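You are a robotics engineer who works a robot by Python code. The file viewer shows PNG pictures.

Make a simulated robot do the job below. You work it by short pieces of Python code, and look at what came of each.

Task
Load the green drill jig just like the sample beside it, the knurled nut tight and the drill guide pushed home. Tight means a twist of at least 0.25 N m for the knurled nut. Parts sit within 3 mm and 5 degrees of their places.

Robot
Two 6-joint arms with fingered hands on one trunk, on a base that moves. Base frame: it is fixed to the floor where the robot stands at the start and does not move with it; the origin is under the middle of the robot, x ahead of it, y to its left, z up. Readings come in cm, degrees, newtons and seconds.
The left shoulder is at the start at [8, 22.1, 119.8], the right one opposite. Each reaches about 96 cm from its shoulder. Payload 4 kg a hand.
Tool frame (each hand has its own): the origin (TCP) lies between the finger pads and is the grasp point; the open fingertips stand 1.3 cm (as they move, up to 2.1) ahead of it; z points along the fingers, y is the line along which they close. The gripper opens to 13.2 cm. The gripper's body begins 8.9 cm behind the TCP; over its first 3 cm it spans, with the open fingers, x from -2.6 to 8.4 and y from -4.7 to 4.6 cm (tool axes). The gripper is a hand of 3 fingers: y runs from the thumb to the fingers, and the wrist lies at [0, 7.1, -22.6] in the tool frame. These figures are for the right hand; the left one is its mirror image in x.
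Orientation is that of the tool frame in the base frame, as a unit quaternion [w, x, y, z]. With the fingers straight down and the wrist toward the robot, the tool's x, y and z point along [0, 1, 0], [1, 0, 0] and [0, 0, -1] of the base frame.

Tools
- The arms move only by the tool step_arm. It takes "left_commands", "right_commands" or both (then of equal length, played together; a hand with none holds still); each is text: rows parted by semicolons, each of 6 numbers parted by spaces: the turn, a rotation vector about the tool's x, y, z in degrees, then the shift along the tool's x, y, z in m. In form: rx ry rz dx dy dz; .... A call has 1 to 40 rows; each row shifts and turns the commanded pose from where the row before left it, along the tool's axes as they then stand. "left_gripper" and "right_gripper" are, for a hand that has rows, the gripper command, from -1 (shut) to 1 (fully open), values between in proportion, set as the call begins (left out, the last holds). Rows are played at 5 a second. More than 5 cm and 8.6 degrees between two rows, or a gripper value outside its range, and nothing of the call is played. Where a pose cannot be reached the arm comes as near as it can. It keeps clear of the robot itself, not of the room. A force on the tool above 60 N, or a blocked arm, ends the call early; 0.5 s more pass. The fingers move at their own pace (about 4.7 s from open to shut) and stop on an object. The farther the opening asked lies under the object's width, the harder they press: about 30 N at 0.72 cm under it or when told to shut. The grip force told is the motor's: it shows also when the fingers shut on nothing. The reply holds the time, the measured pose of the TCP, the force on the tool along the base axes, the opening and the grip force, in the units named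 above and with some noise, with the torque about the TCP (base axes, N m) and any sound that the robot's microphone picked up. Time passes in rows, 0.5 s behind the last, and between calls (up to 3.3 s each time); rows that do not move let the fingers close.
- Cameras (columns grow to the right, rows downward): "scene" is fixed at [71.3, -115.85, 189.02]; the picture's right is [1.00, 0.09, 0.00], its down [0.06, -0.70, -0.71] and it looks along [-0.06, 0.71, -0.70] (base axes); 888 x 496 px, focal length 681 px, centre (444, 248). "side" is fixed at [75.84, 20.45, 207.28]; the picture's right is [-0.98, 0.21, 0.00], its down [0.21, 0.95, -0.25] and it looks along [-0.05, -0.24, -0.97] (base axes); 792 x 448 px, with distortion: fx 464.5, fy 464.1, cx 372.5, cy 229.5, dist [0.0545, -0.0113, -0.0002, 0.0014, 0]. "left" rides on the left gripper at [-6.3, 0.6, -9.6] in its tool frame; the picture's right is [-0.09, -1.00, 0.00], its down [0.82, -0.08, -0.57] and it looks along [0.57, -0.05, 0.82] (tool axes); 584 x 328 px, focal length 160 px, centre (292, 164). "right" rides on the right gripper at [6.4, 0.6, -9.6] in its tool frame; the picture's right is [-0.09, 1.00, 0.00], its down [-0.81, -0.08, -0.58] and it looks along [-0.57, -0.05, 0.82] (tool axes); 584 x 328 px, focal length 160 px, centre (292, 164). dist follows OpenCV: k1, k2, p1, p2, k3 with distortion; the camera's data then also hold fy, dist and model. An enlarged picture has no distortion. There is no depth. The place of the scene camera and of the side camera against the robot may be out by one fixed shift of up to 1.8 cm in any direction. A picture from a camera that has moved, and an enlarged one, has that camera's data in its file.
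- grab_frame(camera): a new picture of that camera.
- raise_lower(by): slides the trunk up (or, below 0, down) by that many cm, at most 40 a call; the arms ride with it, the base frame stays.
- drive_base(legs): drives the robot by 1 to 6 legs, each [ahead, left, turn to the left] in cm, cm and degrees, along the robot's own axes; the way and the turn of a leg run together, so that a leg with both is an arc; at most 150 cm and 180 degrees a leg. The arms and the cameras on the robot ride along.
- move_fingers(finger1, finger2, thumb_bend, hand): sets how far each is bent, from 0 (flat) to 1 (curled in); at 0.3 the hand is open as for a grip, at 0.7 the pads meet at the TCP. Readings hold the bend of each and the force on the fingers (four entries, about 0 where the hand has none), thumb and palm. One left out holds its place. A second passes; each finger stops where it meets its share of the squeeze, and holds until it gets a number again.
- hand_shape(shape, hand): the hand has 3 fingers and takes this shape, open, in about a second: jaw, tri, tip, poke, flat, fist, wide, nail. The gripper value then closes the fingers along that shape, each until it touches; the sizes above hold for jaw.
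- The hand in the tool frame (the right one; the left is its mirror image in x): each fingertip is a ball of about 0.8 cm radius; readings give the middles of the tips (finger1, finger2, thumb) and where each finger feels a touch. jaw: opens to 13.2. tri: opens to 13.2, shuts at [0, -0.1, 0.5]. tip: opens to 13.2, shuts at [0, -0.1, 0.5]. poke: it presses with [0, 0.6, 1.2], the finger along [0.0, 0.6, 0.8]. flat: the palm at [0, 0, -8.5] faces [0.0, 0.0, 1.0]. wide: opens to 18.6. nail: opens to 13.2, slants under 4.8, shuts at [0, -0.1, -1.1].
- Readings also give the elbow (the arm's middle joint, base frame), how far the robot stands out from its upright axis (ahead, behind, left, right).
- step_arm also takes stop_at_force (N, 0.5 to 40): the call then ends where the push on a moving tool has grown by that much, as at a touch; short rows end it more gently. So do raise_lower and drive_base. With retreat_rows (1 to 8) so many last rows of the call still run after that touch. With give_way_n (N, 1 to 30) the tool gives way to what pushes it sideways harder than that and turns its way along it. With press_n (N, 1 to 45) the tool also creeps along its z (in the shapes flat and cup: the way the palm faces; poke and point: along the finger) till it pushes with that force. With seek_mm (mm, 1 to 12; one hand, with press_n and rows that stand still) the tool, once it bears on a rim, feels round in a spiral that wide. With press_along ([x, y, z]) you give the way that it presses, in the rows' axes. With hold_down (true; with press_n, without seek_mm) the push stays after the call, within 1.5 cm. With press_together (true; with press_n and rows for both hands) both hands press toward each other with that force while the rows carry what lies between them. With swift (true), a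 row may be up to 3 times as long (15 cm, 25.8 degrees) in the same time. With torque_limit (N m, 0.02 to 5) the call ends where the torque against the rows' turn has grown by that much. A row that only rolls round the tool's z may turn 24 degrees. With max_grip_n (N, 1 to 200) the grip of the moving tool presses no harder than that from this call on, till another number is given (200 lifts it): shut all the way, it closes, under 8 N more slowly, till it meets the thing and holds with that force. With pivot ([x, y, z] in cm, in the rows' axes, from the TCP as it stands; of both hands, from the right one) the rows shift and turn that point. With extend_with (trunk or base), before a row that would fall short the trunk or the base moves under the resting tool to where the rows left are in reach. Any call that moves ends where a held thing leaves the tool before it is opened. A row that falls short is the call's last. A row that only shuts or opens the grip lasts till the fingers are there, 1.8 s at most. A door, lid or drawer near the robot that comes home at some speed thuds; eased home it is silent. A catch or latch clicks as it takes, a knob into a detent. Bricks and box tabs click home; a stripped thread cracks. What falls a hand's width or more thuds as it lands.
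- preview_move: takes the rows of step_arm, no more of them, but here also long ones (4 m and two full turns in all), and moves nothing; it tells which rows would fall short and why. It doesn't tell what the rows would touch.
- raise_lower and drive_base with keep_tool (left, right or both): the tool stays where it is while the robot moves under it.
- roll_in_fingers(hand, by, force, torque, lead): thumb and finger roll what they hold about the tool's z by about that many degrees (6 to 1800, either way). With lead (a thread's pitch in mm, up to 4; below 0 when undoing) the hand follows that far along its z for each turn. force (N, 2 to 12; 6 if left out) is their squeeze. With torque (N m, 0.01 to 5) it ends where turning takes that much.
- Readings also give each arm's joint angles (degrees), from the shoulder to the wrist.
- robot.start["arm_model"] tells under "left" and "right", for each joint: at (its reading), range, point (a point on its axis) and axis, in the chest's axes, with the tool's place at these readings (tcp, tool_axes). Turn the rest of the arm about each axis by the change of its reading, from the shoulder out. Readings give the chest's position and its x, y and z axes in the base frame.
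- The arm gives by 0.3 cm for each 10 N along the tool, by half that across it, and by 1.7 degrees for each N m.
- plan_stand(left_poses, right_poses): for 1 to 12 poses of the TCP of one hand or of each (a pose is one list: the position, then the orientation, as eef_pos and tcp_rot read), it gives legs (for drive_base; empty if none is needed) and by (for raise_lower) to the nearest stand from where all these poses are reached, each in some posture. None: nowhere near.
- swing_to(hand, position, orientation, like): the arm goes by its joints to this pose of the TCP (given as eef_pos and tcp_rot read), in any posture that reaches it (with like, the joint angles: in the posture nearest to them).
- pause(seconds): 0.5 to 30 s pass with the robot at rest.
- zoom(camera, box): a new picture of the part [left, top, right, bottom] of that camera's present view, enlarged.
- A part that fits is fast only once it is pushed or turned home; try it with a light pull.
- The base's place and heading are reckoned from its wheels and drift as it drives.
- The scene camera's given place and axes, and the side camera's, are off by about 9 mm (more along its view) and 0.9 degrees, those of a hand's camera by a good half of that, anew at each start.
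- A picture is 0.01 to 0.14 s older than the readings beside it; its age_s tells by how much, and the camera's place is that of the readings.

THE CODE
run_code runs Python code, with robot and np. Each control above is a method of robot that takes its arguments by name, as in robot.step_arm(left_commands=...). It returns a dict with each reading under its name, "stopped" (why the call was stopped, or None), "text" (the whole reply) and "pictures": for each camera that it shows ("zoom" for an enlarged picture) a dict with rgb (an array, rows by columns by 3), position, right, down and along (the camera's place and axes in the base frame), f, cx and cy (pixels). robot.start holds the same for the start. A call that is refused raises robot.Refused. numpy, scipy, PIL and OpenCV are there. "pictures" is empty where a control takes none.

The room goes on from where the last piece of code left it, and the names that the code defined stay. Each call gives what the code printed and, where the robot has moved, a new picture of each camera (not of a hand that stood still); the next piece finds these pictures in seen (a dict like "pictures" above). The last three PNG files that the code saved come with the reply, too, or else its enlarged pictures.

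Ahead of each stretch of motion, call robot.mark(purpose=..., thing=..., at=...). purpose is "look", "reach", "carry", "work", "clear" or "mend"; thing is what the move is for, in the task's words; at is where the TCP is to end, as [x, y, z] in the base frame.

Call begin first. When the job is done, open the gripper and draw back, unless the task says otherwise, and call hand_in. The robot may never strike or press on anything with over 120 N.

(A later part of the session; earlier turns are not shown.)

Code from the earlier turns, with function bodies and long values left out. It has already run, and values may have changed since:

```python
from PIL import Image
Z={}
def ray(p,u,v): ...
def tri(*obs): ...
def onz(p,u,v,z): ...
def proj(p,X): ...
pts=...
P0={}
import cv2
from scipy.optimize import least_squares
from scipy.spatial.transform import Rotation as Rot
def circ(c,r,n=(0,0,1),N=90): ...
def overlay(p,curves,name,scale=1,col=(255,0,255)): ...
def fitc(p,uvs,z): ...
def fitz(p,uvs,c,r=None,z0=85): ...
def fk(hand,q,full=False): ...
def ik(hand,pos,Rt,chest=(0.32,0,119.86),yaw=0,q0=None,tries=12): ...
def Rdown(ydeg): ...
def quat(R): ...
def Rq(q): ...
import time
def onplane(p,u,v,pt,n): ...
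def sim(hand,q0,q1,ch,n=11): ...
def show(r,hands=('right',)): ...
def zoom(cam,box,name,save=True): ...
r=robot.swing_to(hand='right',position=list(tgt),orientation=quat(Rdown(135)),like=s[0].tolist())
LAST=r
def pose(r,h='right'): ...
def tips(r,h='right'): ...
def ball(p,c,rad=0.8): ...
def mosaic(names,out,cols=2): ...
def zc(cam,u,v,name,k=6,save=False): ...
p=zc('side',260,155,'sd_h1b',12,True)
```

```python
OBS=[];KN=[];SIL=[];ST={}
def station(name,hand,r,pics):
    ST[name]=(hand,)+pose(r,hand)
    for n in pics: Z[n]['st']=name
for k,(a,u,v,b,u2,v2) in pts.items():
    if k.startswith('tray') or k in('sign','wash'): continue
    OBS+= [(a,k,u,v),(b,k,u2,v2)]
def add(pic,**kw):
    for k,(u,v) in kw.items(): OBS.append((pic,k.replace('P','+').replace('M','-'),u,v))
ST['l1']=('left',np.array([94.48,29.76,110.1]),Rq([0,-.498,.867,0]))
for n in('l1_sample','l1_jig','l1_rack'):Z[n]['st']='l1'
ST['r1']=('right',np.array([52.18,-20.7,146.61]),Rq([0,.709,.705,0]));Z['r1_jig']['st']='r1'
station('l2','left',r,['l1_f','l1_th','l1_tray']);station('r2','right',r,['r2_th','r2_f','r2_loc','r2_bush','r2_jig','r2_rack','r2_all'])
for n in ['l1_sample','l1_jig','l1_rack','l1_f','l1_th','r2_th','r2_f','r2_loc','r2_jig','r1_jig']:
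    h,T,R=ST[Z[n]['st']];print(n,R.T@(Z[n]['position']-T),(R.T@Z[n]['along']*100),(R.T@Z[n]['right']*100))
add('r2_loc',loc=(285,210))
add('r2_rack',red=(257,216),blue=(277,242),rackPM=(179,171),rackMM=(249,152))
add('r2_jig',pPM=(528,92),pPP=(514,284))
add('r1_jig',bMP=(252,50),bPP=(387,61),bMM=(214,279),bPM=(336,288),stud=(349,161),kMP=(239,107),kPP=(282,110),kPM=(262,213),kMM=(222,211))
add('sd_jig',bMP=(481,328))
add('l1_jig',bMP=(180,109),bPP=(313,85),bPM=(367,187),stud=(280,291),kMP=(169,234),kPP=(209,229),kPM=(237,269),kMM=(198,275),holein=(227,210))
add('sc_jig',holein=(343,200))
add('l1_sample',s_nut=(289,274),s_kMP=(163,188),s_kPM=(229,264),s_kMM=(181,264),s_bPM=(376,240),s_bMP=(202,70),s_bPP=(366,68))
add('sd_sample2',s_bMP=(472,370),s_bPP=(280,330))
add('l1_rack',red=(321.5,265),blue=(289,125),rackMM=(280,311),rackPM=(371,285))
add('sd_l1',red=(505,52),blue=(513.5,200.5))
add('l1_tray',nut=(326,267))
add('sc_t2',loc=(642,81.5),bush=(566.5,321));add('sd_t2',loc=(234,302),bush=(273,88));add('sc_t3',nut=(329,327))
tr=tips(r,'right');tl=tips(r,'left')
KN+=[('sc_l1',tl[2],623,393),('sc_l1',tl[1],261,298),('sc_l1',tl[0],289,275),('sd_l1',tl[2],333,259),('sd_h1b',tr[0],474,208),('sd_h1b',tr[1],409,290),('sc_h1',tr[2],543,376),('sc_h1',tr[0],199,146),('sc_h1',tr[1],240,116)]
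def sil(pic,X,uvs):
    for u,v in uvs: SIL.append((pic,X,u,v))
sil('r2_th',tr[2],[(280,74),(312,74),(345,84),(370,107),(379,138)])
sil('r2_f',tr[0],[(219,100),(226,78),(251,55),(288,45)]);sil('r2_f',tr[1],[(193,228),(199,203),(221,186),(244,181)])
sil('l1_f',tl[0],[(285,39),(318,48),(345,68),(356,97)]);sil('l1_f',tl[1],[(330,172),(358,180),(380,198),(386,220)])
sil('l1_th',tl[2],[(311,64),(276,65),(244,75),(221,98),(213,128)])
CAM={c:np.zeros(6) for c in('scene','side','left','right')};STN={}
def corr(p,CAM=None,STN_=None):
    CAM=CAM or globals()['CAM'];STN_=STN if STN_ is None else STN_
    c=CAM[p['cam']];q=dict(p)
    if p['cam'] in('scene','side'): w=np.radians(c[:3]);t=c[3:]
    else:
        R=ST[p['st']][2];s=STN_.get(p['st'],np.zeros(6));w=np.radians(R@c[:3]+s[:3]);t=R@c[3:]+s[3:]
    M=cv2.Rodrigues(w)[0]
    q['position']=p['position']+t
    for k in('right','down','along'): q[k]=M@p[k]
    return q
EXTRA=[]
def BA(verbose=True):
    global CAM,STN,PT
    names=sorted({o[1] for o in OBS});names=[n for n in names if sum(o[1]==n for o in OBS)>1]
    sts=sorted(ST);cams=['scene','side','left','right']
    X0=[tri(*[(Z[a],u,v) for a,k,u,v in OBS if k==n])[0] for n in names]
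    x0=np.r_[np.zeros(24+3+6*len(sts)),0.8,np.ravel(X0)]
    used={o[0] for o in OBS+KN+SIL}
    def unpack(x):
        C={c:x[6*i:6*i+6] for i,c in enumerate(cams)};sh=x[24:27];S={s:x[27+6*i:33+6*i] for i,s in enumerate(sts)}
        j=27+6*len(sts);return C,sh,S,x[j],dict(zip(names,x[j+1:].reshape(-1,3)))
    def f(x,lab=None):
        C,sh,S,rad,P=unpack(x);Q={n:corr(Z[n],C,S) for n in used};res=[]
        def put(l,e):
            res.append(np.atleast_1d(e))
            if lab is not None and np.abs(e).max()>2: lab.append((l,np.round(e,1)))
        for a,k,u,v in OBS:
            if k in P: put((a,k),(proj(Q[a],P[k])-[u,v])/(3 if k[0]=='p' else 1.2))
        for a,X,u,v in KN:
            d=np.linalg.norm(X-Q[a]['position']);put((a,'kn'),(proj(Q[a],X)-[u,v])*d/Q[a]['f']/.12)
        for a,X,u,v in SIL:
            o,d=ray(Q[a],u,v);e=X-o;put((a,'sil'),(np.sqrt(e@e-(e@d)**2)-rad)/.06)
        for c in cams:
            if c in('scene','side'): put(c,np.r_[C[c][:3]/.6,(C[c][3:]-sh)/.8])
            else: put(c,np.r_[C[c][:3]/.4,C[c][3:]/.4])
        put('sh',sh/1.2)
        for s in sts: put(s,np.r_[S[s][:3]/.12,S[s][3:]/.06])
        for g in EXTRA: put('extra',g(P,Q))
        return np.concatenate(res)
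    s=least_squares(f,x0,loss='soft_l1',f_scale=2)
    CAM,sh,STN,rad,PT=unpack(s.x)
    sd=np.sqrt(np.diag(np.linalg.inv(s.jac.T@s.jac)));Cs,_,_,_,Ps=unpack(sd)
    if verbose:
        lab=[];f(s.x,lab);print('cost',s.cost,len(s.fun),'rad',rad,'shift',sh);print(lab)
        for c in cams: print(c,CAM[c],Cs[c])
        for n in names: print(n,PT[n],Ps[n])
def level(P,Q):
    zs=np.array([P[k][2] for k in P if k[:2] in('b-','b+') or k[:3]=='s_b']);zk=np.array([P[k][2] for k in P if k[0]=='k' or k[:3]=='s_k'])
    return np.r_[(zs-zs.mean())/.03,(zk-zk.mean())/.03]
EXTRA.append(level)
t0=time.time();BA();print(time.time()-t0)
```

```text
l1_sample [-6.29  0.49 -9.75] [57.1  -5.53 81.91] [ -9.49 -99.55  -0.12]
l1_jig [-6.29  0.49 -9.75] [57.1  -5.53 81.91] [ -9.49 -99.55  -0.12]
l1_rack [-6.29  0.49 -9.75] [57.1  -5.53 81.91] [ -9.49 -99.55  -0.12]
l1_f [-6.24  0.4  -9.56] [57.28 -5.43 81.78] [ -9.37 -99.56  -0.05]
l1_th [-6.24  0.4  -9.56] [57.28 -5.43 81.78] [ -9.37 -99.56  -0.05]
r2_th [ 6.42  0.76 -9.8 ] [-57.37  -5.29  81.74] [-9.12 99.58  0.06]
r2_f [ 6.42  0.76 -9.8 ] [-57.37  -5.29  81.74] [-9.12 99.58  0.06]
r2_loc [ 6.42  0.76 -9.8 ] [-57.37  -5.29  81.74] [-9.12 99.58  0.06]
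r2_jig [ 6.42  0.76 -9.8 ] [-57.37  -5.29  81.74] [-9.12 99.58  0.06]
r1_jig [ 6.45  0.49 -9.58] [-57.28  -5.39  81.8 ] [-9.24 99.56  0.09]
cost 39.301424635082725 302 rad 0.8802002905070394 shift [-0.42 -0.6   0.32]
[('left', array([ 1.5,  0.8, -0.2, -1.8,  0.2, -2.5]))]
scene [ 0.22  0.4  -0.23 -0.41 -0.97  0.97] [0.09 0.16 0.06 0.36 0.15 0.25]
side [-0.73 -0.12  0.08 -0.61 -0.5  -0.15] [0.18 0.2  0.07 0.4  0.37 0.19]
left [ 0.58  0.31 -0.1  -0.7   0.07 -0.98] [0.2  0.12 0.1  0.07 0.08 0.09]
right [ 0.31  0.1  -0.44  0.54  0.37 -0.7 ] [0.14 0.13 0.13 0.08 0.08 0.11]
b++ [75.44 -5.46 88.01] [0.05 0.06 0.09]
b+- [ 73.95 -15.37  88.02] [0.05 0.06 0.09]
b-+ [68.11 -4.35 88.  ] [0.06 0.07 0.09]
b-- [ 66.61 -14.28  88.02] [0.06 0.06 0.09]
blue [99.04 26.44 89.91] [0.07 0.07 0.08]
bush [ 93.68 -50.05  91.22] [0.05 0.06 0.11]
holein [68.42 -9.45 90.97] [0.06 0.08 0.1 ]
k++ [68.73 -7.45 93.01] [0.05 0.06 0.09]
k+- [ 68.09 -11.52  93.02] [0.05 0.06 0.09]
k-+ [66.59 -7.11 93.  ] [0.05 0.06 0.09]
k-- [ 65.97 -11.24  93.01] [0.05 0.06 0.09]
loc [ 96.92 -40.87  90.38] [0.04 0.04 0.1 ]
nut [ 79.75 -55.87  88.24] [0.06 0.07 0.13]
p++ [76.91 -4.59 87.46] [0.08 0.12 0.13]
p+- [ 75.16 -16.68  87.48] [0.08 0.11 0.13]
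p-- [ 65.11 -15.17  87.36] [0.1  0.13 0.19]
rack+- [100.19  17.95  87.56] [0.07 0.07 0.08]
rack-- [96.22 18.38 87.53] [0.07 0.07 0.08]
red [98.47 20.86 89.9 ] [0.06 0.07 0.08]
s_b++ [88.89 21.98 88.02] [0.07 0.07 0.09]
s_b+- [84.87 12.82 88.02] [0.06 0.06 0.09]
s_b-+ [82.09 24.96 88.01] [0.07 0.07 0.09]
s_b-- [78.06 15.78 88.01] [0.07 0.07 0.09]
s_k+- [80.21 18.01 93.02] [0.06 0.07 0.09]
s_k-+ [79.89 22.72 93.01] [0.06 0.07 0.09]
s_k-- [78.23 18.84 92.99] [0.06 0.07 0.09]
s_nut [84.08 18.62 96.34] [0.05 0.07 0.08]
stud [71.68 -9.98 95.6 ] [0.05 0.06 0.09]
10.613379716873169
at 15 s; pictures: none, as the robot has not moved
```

```python
for i in range(3):
    g=robot.grab_frame(camera='right');print(g['pictures']['right']['position'],g['pictures']['right']['along']*100,[k for k in g if k not in('pictures',)])
print(Z['l1_jig']['position'],Z['l1_f']['position'],Z['r2_f']['position'],seen['right']['position'])
L=PT['loc'];B=PT['bush'];N=PT['nut']
def dz(P,d): return np.array(P)+[0,0,d]
curves=[circ(dz(L,-.1),1.95),circ(L,.72),circ(dz(L,-3),1.95),circ(dz(L,-3),2.9),circ(dz(L,-4),2.9),circ(dz(B,-.1),2.45),circ(dz(B,-4.85),2.45),circ(dz(B,-4.85),2.0),circ(dz(B,-.1),2.0)]
overlay(corr(Z['r2_loc']),curves,'o1',2);overlay(corr(Z['sc_t2']),curves,'o2',1);overlay(corr(Z['r2_bush']),curves,'o3',2)
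```

```text
[ 92.88 -43.52 106.61] [ 44.15  36.52 -81.96] ['stopped', 'text', 'taken']
[ 92.88 -43.52 106.61] [ 44.15  36.52 -81.96] ['stopped', 'text', 'taken']
[ 92.88 -43.52 106.61] [ 44.15  36.52 -81.96] ['stopped', 'text', 'taken']
[ 97.23  35.44 119.85] [ 97.42  35.28 119.59] [ 92.88 -43.52 106.61] [ 92.88 -43.52 106.61]
at 15 s; pictures: o1.png, o2.png, o3.png
```

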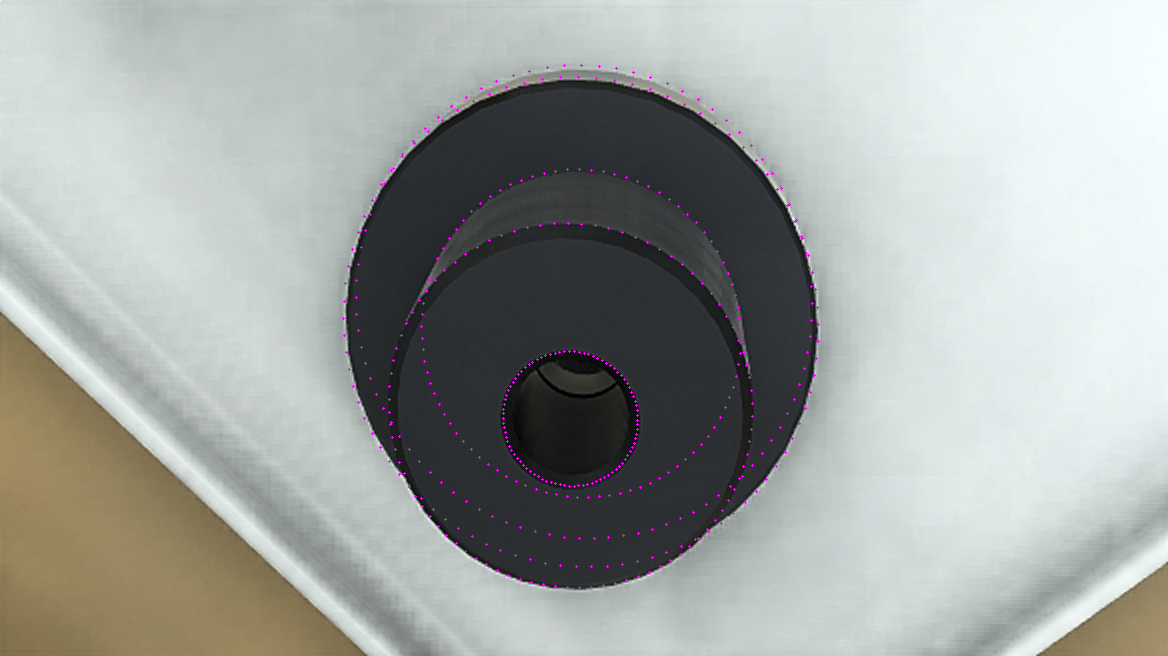

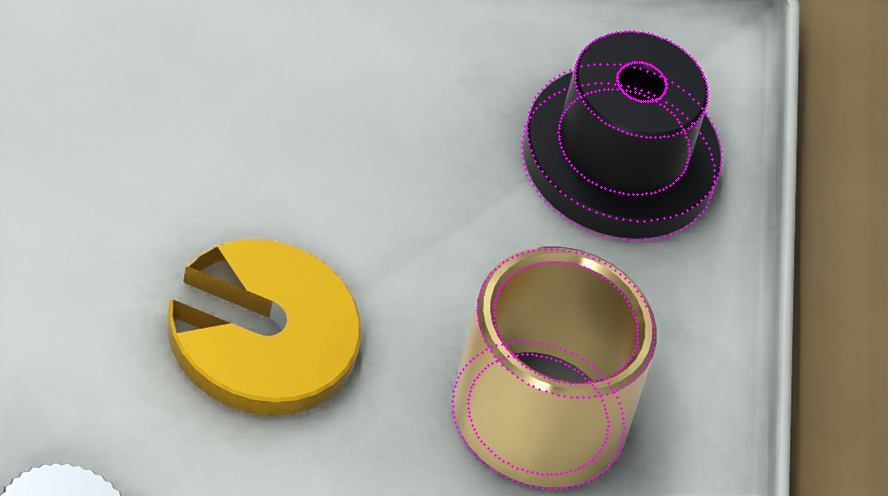

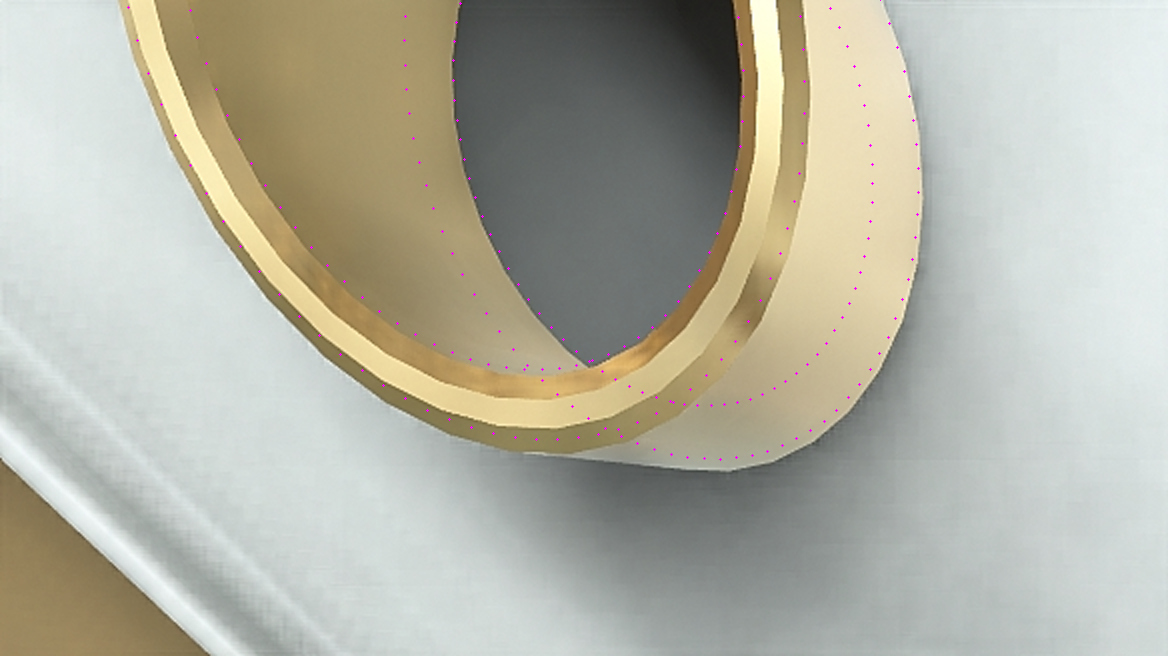

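```python
from scipy.spatial.transform import Slerp
CMD={'right':(np.array([97.8,-39.5,97.]),Rdown(135)),'left':(np.array([94.55,29.73,110.08]),Rdown(149.75))}
def rows_from(P,R,poses):
    out=[]
    for p,Rn in poses:
        d=R.T@(p-P)/100;w=Rot.from_matrix(R.T@Rn).as_rotvec(degrees=True)
        out.append(' '.join('%.4f'%x for x in w)+' '+' '.join('%.6f'%x for x in d));P,R=p,Rn
    return out
def plan(hand,wps,Rend=None,v=3.5,w=7,blend=3,nmin=3,rspan=(0,1)):
    P,R=CMD[hand];Rend=R if Rend is None else Rend
    W=[P]+[np.array(x,float) for x in wps];C=[W[0]]
    for i in range(1,len(W)-1):
        a,b,c=W[i-1],W[i],W[i+1];la,lc=np.linalg.norm(a-b),np.linalg.norm(c-b)
        p0=b+(a-b)*min(blend/la,.5);p1=b+(c-b)*min(blend/lc,.5)
        C+=[(1-t)**2*p0+2*t*(1-t)*b+t*t*p1 for t in np.linspace(0,1,9)]
    C=np.array(C+[W[-1]]);S=np.r_[0,np.cumsum(np.linalg.norm(np.diff(C,axis=0),axis=1)+1e-9)]
    ang=np.degrees(Rot.from_matrix(R.T@Rend).magnitude())/(rspan[1]-rspan[0])
    n=int(max(nmin,np.ceil(1.35*S[-1]/v),np.ceil(1.35*ang/w)))
    t=np.arange(1,n+1)/n;s=.3*t+.7*(3*t*t-2*t**3);sl=Slerp([0,1],Rot.from_matrix([R,Rend]))
    return [(np.array([np.interp(x*S[-1],S,C[:,k]) for k in range(3)]),sl(np.clip((x-rspan[0])/(rspan[1]-rspan[0]),0,1)).as_matrix()) for x in s]
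def go(hand,wps,Rend=None,opening=None,preview=False,hold=0,extra={},**kw):
    global LAST
    poses=plan(hand,wps,Rend,**kw);poses+=[poses[-1]]*hold
    a={hand+'_commands':'; '.join(rows_from(*CMD[hand],poses))}
    if preview: 
        t=robot.preview_move(**a)['text'];print(len(poses),'rows:',t);return t
    if opening is not None: a[hand+'_gripper']=float(np.clip(opening/13.2*2-1,-1,1))
    r=robot.step_arm(**a,**extra);LAST=r
    if r['stopped'] is None: CMD[hand]=poses[-1]
    else: CMD[hand]=pose(r,hand)
    show(r,(hand,));T,R=pose(r,hand);print('err',T-poses[-1][0],Rot.from_matrix(R@poses[-1][1].T).as_rotvec(degrees=True))
    return r
def still(hand,n,**kw):
    global LAST
    r=robot.step_arm(**{hand+'_commands':'; '.join(['0 0 0 0 0 0']*n)},**kw);LAST=r;show(r,(hand,));return r
g=[L[0],L[1],90.0]
robot.mark(purpose='reach',thing='black locator',at=g)
r=go('right',[[L[0],L[1],93.5],g],opening=6.5,nmin=11)
```

```text
stopped: None t 18.2
right {'eef_pos': [96.94, -40.89, 90.01], 'tcp_rot': [-0.003, -0.381, 0.925, 0.0], 'wrist_force': [0.5, 0.1, 0.3], 'moment': [-0.02, -0.02, 0.01], 'opening': 6.51, 'finger_force': 0.1, 'shape': 'jaw', 'bend': [0.5, 0.5, 0.5], 'finger forces': [0.1, 0.1, 0.1, 0.1, 0.0, 0.0], 'fingertips': [[1.18, 4.11, 0.55], [-1.21, 3.99, 0.54], [-0.03, -4.19, 0.41]], 'joint angles': [13.0, 36.5, 0.0, 56.3, 156.7, 59.4, 37.8], 'elbow': [58.07, -28.0, 114.98]}
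chest [26.04, -0.04, 142.75] [25.46, -0.02, -0.3]
err [ 0.02 -0.02  0.01] [-0.13  0.32 -0.23]
at 18 s; pictures: scene, right, side
```

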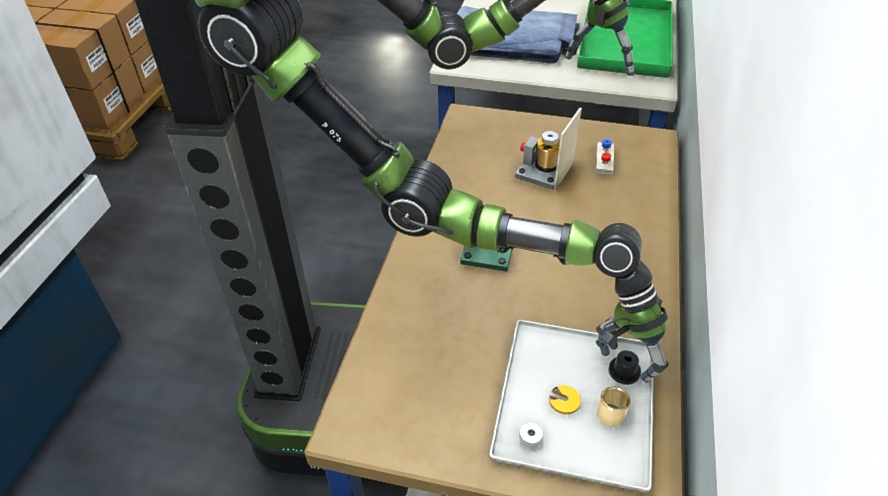

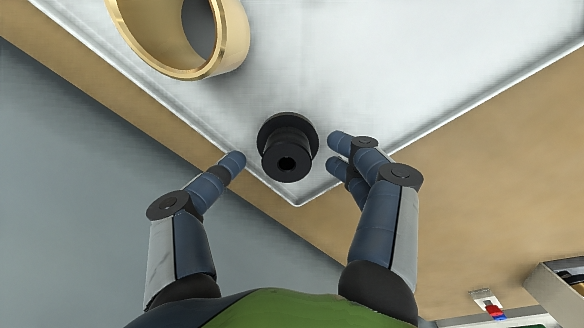

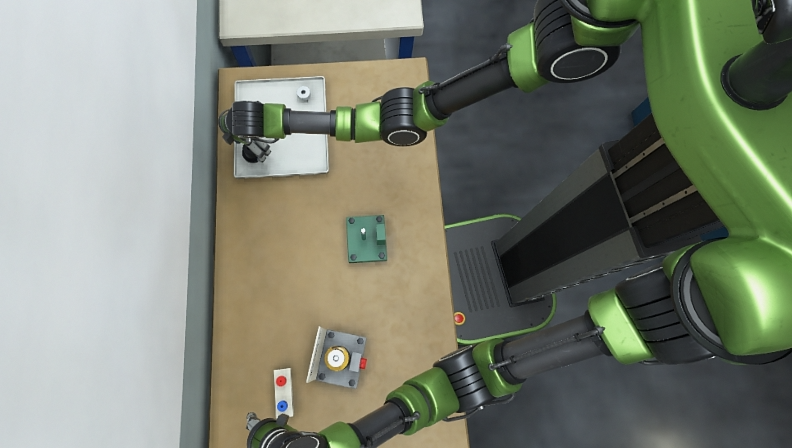

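```python
zc('right',292,150,'r3_loc',3.6);zc('right',180,40,'r3_bush',3.5);zc('right',492,300,'r3_rack',5);zc('scene',630,360,'sc_h2',6)
station('r3','right',r,['r3_loc','r3_bush','r3_rack'])
for n,s in(('r3_loc',2),('sc_h2',1)):
    p=corr(Z[n]);overlay(p,curves+[ball(p,t,.88) for t in tips(r)],'o_'+n,s)
p=corr(Z['r3_rack']);overlay(p,[PT[k] for k in('red','blue','rack--','rack+-')],'o3',2)
```

```text
at 18 s; pictures: o_r3_loc.png, o_sc_h2.png, o3.png
```

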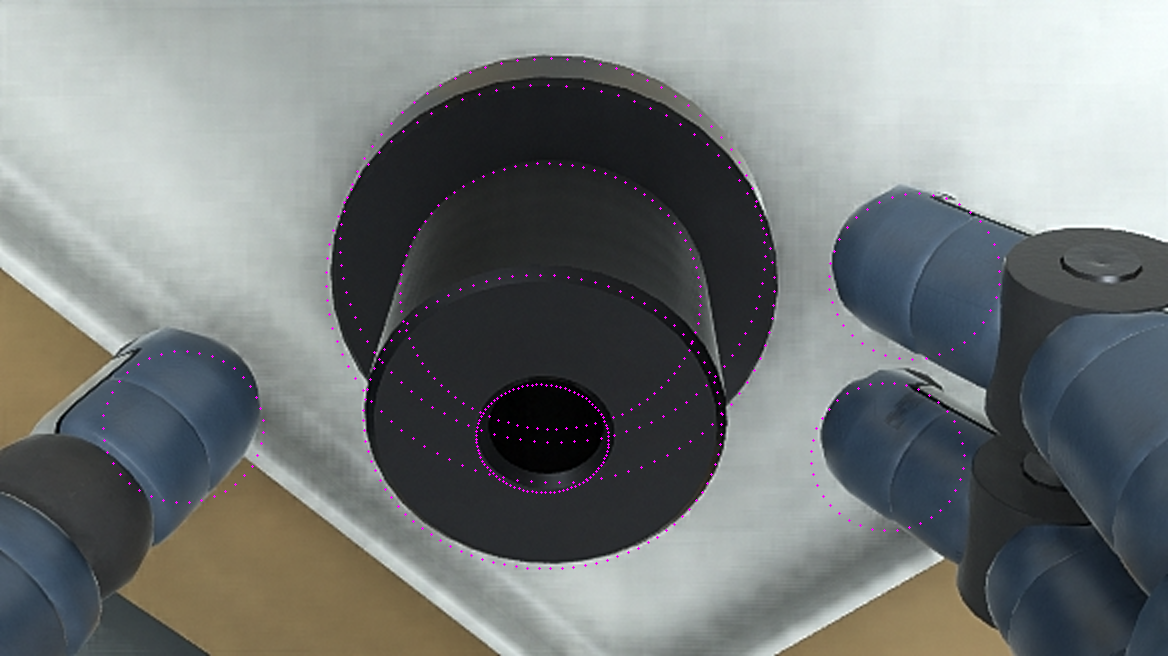

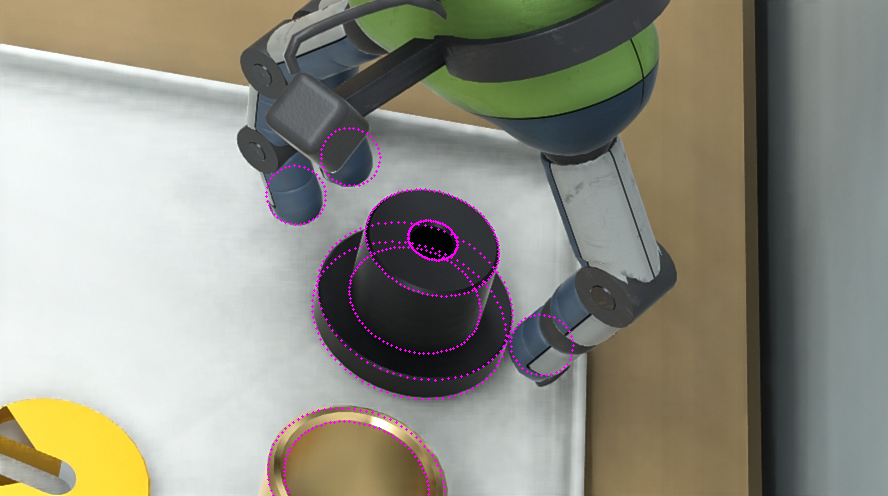

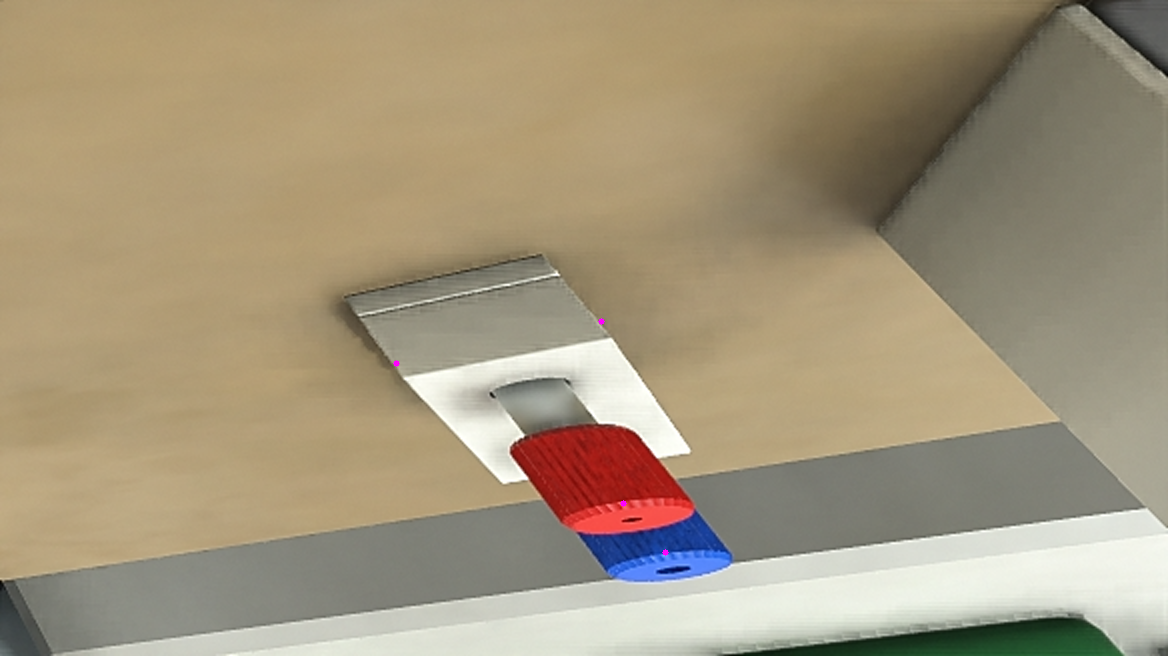

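```python
add('r3_loc',loc=(546/2,433/2));add('r3_rack',red=(631/2,520/2),blue=(673/2,569/2),rackPM=(404/2,377/2),rackMM=(610/2,338/2))
t=tips(r);KN+=[('sc_h2',t[0],296,196),('sc_h2',t[2],541,347)]
g=[L[0],L[1],89.2]
robot.mark(purpose='reach',thing='black locator',at=g)
r=go('right',[g],opening=0,nmin=3,hold=6,extra=dict(max_grip_n=20))
zc('right',292,150,'r4_loc',3.3);zc('scene',630,360,'sc_h3',6);station('r4','right',r,['r4_loc'])
for n,s in(('r4_loc',2),('sc_h3',1)):
    p=corr(Z[n]);overlay(p,curves+[ball(p,t,.8) for t in tips(r)],'o_'+n,s)
print(r['text'])
```

```text
stopped: None t 20.4
right {'eef_pos': [96.96, -40.87, 89.16], 'tcp_rot': [-0.003, -0.381, 0.925, 0.0], 'wrist_force': [1.3, -0.6, -0.4], 'mean force': [-0.24, -0.24, -0.15], 'moment': [0.06, 0.04, 0.0], 'opening': 3.16, 'finger_force': 15.4, 'shape': 'jaw', 'bend': [0.61, 0.61, 0.6], 'finger forces': [6.0, 7.3, 0.0, 0.1, 14.2, 0.0], 'fingertips': [[1.21, 2.29, 0.49], [-1.2, 2.3, 0.5], [-0.04, -2.35, 0.27]], 'touch': [[0.78, 1.77, 0.51], [-0.84, 1.78, 0.47], [-0.02, -1.81, 0.35]], 'joint angles': [13.0, 36.8, 0.0, 54.5, 156.4, 58.1, 38.5], 'elbow': [58.45, -27.64, 115.07]}
chest [26.08, -0.07, 142.75] [25.46, -0.02, -0.3]
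err [ 0.04  0.   -0.04] [-0.13  0.32 -0.23]
time: 20.4
left_eef_pos: [94.64, 29.68, 110.03]
left_tcp_rot: [0.0, -0.498, 0.867, 0.001]
left_wrist_force: [0.3, -0.3, -0.8]
left_mean force: [0.03, -0.05, 0.05]
left_moment: [0.02, 0.02, -0.02]
left_opening: 13.21
left_finger_force: 0.0
left_shape: jaw
left_bend: [0.3, 0.3, 0.3]
left_finger forces: [0.0, 0.0, 0.1, 0.0, 0.1, 0.0]
left_fingertips: [[-1.17, 7.37, 0.49], [1.16, 7.42, 0.49], [0.01, -7.43, 0.45]]
left_joint angles: [11.8, 37.6, 0.0, 89.1, 25.3, -94.1, 147.6]
left_elbow: [59.16, 26.82, 115.68]
right_eef_pos: [96.96, -40.87, 89.16]
right_tcp_rot: [-0.003, -0.381, 0.925, 0.0]
right_wrist_force: [1.3, -0.6, -0.4]
right_mean force: [-0.24, -0.24, -0.15]
right_moment: [0.06, 0.04, 0.0]
right_opening: 3.16
right_finger_force: 15.4
right_shape: jaw
right_bend: [0.61, 0.61, 0.6]
right_finger forces: [6.0, 7.3, 0.0, 0.1, 14.2, 0.0]
right_fingertips: [[1.21, 2.29, 0.49], [-1.2, 2.3, 0.5], [-0.04, -2.35, 0.27]]
right_touch: [[0.78, 1.77, 0.51], [-0.84, 1.78, 0.47], [-0.02, -1.81, 0.35]]
right_joint angles: [13.0, 36.8, 0.0, 54.5, 156.4, 58.1, 38.5]
right_elbow: [58.45, -27.64, 115.07]
right joints allow a turn about the tool's z of: [50.0, -10.0]
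trunk travel left (down, up): [-68.1, 15.9]
robot x, y, heading: [25.46, -0.02, -0.3]
stands out: [77.1, 29.0, 38.9, 47.1]
chest position: [26.08, -0.07, 142.75]
chest axes: [[1.0, -0.0048, -0.0039], [0.0048, 1.0, 0.0003], [0.0039, -0.0003, 1.0]]
at 20 s; pictures: scene, right, side, o_r4_loc.png, o_sc_h3.png
```

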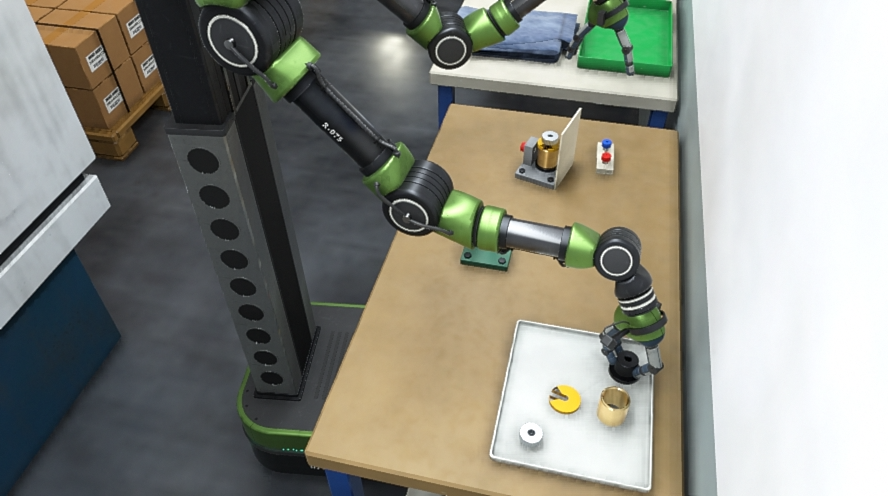

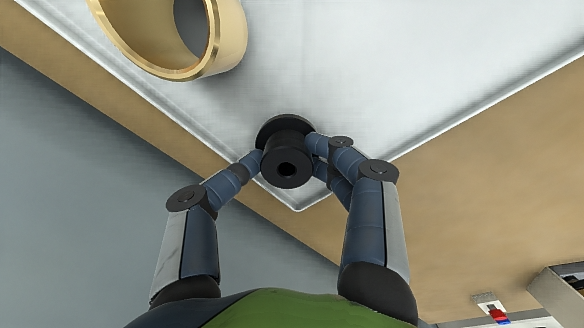

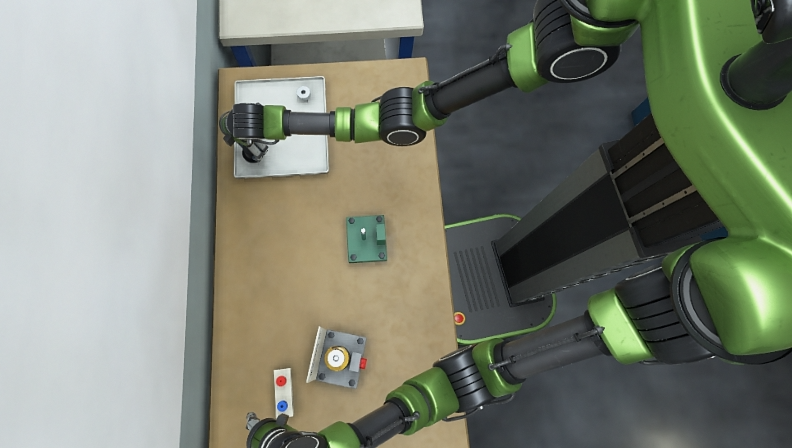

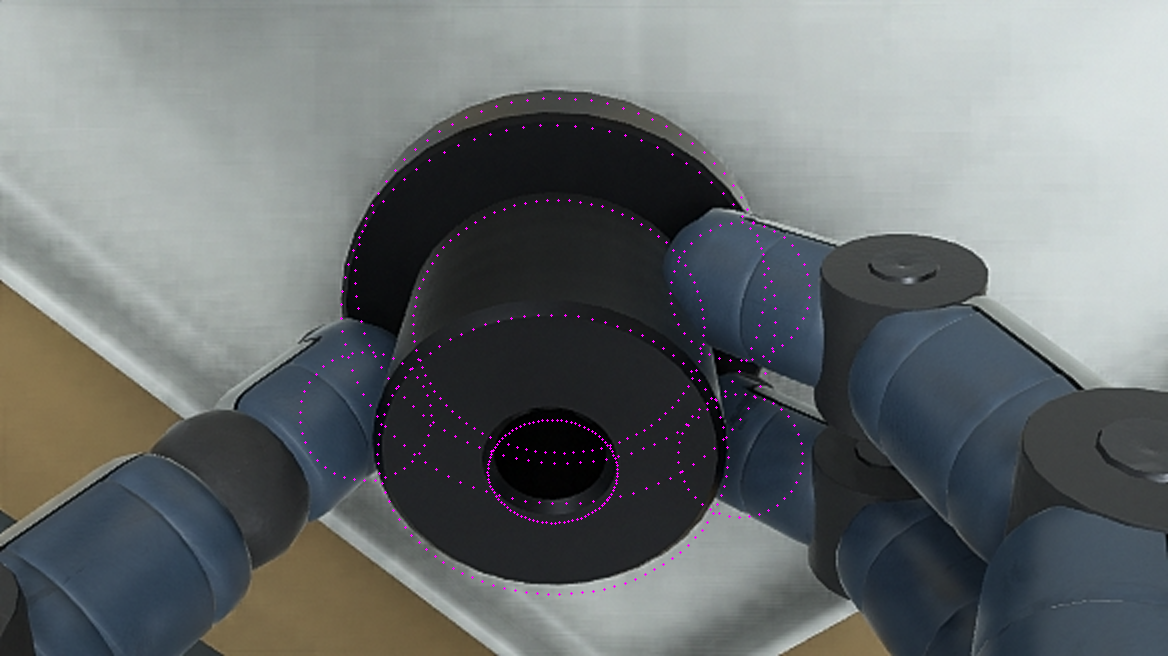

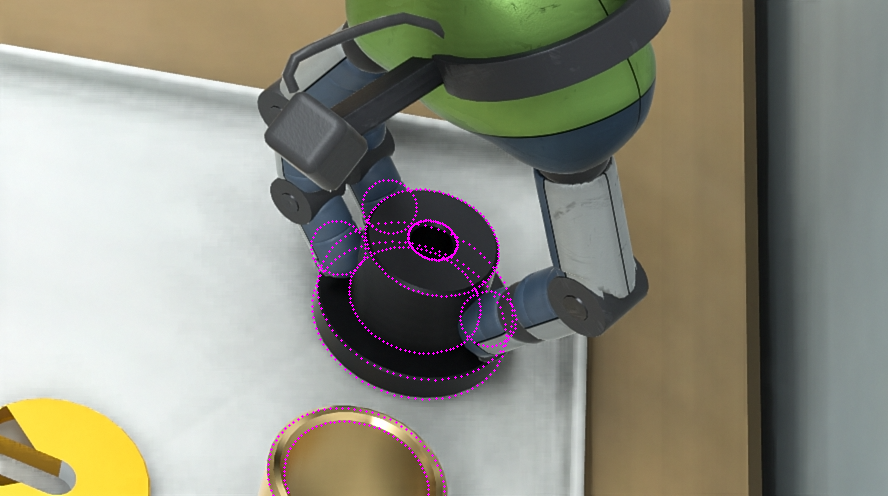

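```python
BA(False);S=PT['stud'];print(S,PT['loc'],CAM)
for zc_ in (143,147,150,154,158):
    for yd in (85,95,100):
        out=[]
        for z in (90.2,100.5):
            s=ik('right',(S[0],S[1],z),Rdown(yd),(26,0,zc_),-0.3,q0=[-30,10,0,90,135,110,90])
            out.append(s[0].round(0).tolist() if s else None)
        print(zc_,yd,out)
```

```text
[71.67 -9.97 95.61] [ 96.92 -40.86  90.36] {'scene': array([ 0.23,  0.42, -0.22, -0.37, -0.99,  0.96]), 'side': array([-0.7 , -0.1 ,  0.09, -0.57, -0.57, -0.13]), 'left': array([ 0.56,  0.3 , -0.1 , -0.7 ,  0.06, -1.01]), 'right': array([ 0.37,  0.18, -0.5 ,  0.49,  0.37, -0.73])}
143 85 [None, None]
143 95 [None, None]
143 100 [[-28.0, 6.0, 0.0, 101.0, 138.0, 114.0, 92.0], None]
147 85 [None, None]
147 95 [[-28.0, 6.0, 0.0, 94.0, 140.0, 112.0, 100.0], None]
147 100 [[-28.0, 5.0, 0.0, 96.0, 139.0, 110.0, 96.0], None]
150 85 [[-27.0, 8.0, 0.0, 88.0, 143.0, 114.0, 112.0], None]
150 95 [[-28.0, 6.0, 0.0, 90.0, 141.0, 109.0, 104.0], None]
150 100 [[-28.0, 5.0, 0.0, 91.0, 140.0, 106.0, 100.0], None]
154 85 [[-27.0, 8.0, 0.0, 80.0, 145.0, 108.0, 116.0], None]
154 95 [[-28.0, 6.0, 0.0, 82.0, 142.0, 103.0, 108.0], None]
154 100 [[-28.0, 5.0, 0.0, 84.0, 141.0, 100.0, 104.0], [-28.0, 6.0, 0.0, 100.0, 138.0, 114.0, 93.0]]
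158 85 [[-27.0, 9.0, 0.0, 72.0, 146.0, 102.0, 120.0], None]
158 95 [[-28.0, 8.0, 0.0, 74.0, 143.0, 98.0, 112.0], [-28.0, 6.0, 0.0, 93.0, 140.0, 112.0, 101.0]]
158 100 [[-28.0, 7.0, 0.0, 75.0, 142.0, 95.0, 109.0], [-28.0, 5.0, 0.0, 94.0, 140.0, 109.0, 97.0]]
at 20 s; pictures: none, as the robot has not moved
```

```python
def trunk(by):
    global LAST
    z0=LAST['chest position'][2];r=robot.raise_lower(by=by);LAST=r;show(r,('right',))
    for h in CMD: CMD[h]=(CMD[h][0]+[0,0,by],CMD[h][1]);print(h,'err',pose(r,h)[0]-CMD[h][0])
    return r
robot.mark(purpose='carry',thing='black locator',at=[S[0],S[1],90.2])
r=trunk(8.5)
wp=[S[0]+3.4,S[1]-2.6,99.4]
go('right',[wp],Rdown(112),preview=True)
```

```text
stopped: None t 22.2
right {'eef_pos': [96.91, -40.91, 97.63], 'tcp_rot': [-0.003, -0.381, 0.925, 0.0], 'wrist_force': [0.4, -0.1, -4.5], 'moment': [-0.02, -0.02, 0.0], 'opening': 3.11, 'finger_force': 20.6, 'shape': 'jaw', 'bend': [0.61, 0.61, 0.61], 'finger forces': [9.2, 9.6, 0.0, 0.0, 18.6, 0.1], 'fingertips': [[1.21, 2.29, 0.49], [-1.27, 2.4, 0.49], [-0.01, -2.3, 0.21]], 'touch': [[0.91, 1.84, 0.44], [-0.86, 1.95, 0.45], [-0.04, -1.78, 0.45]], 'joint angles': [13.0, 36.6, 0.0, 54.8, 156.4, 58.1, 38.5], 'elbow': [58.36, -27.94, 123.4]}
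chest [26.2, 0.0, 151.24] [25.46, -0.02, -0.3]
right err [-0.01 -0.04 -0.07]
left err [ 0.13 -0.01 -0.03]
14 rows: every row is in reach
right fingertips at the last pose, as now bent (base frame): [[73.1, -10.9, 98.9], [75.3, -9.9, 98.9], [75.9, -14.7, 99.1]]
at 22 s; pictures: scene, right, left, side
```

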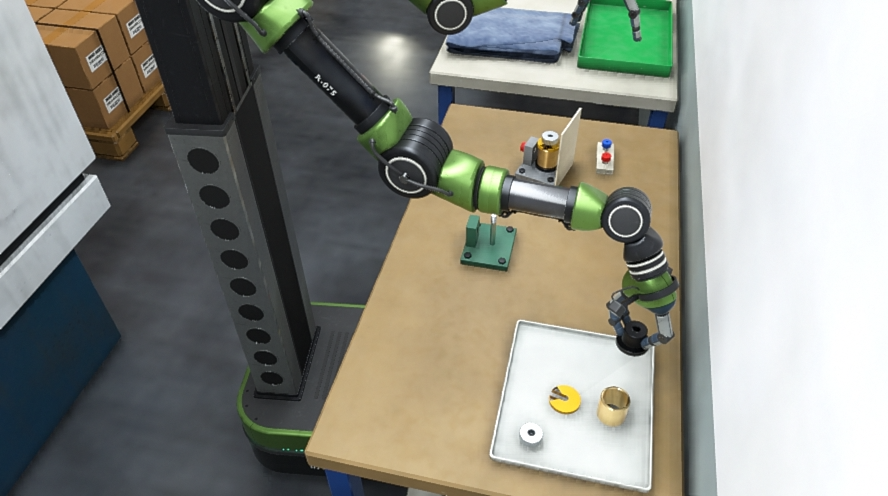

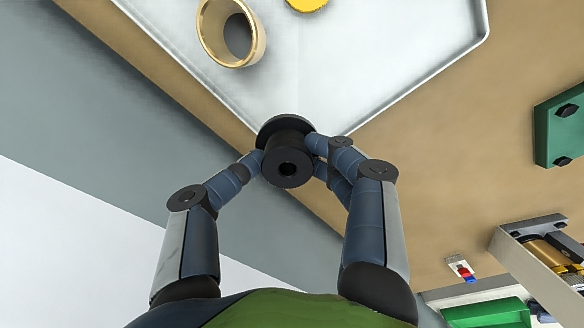

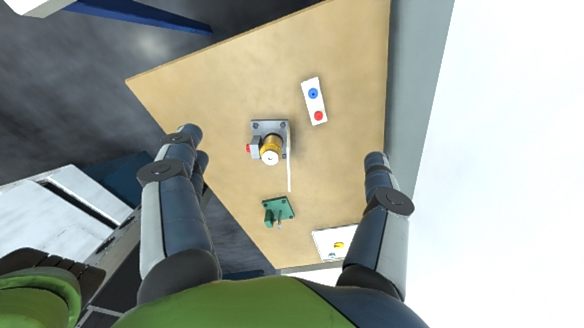

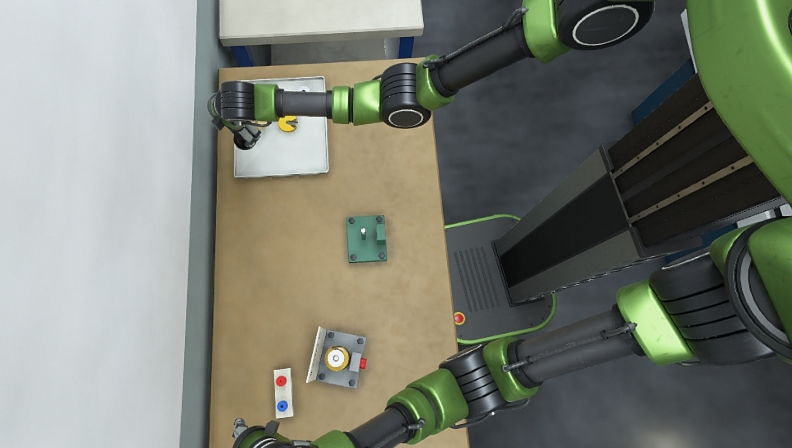

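```python
zc('right',560,135,'r5_jig',4);zc('right',232,36,'r5_bush',4.4);station('r5','right',r,['r5_jig','r5_bush'])
r=go('right',[wp],Rdown(112))
zc('right',310,145,'r6_a',3);zc('right',310,75,'r6_b',2.5);zc('scene',505,215,'sc_h4',6);station('r6','right',r,['r6_a','r6_b'])
JP=['stud','b++','b+-','b-+','b--','k++','k+-','k-+','k--']
for n,s in(('r6_a',2),('r6_b',2),('sc_h4',1)):
    p=corr(Z[n]);overlay(p,[PT[k] for k in JP],'o_'+n,s)
```

```text
stopped: None t 25.7
right {'eef_pos': [75.13, -12.42, 99.44], 'tcp_rot': [0.0, -0.189, 0.982, -0.002], 'wrist_force': [-1.0, -0.7, -4.6], 'moment': [-0.03, -0.02, -0.01], 'opening': 3.11, 'finger_force': 20.0, 'shape': 'jaw', 'bend': [0.61, 0.61, 0.61], 'finger forces': [9.0, 10.3, 0.1, 0.1, 18.8, 0.0], 'fingertips': [[1.21, 2.29, 0.49], [-1.15, 2.34, 0.55], [-0.01, -2.3, 0.21]], 'touch': [[0.94, 1.75, 0.54], [-0.84, 1.98, 0.55], [-0.04, -1.69, 0.41]], 'joint angles': [-23.1, 7.0, 0.0, 102.0, 138.0, 105.0, 78.2], 'elbow': [41.06, -18.75, 114.76]}
chest [26.05, 0.02, 151.35] [25.46, -0.02, -0.3]
err [0.06 0.15 0.04] [-0.22 -0.04 -0.21]
at 26 s; pictures: scene, right, side, o_r6_a.png, o_r6_b.png, o_sc_h4.png
```

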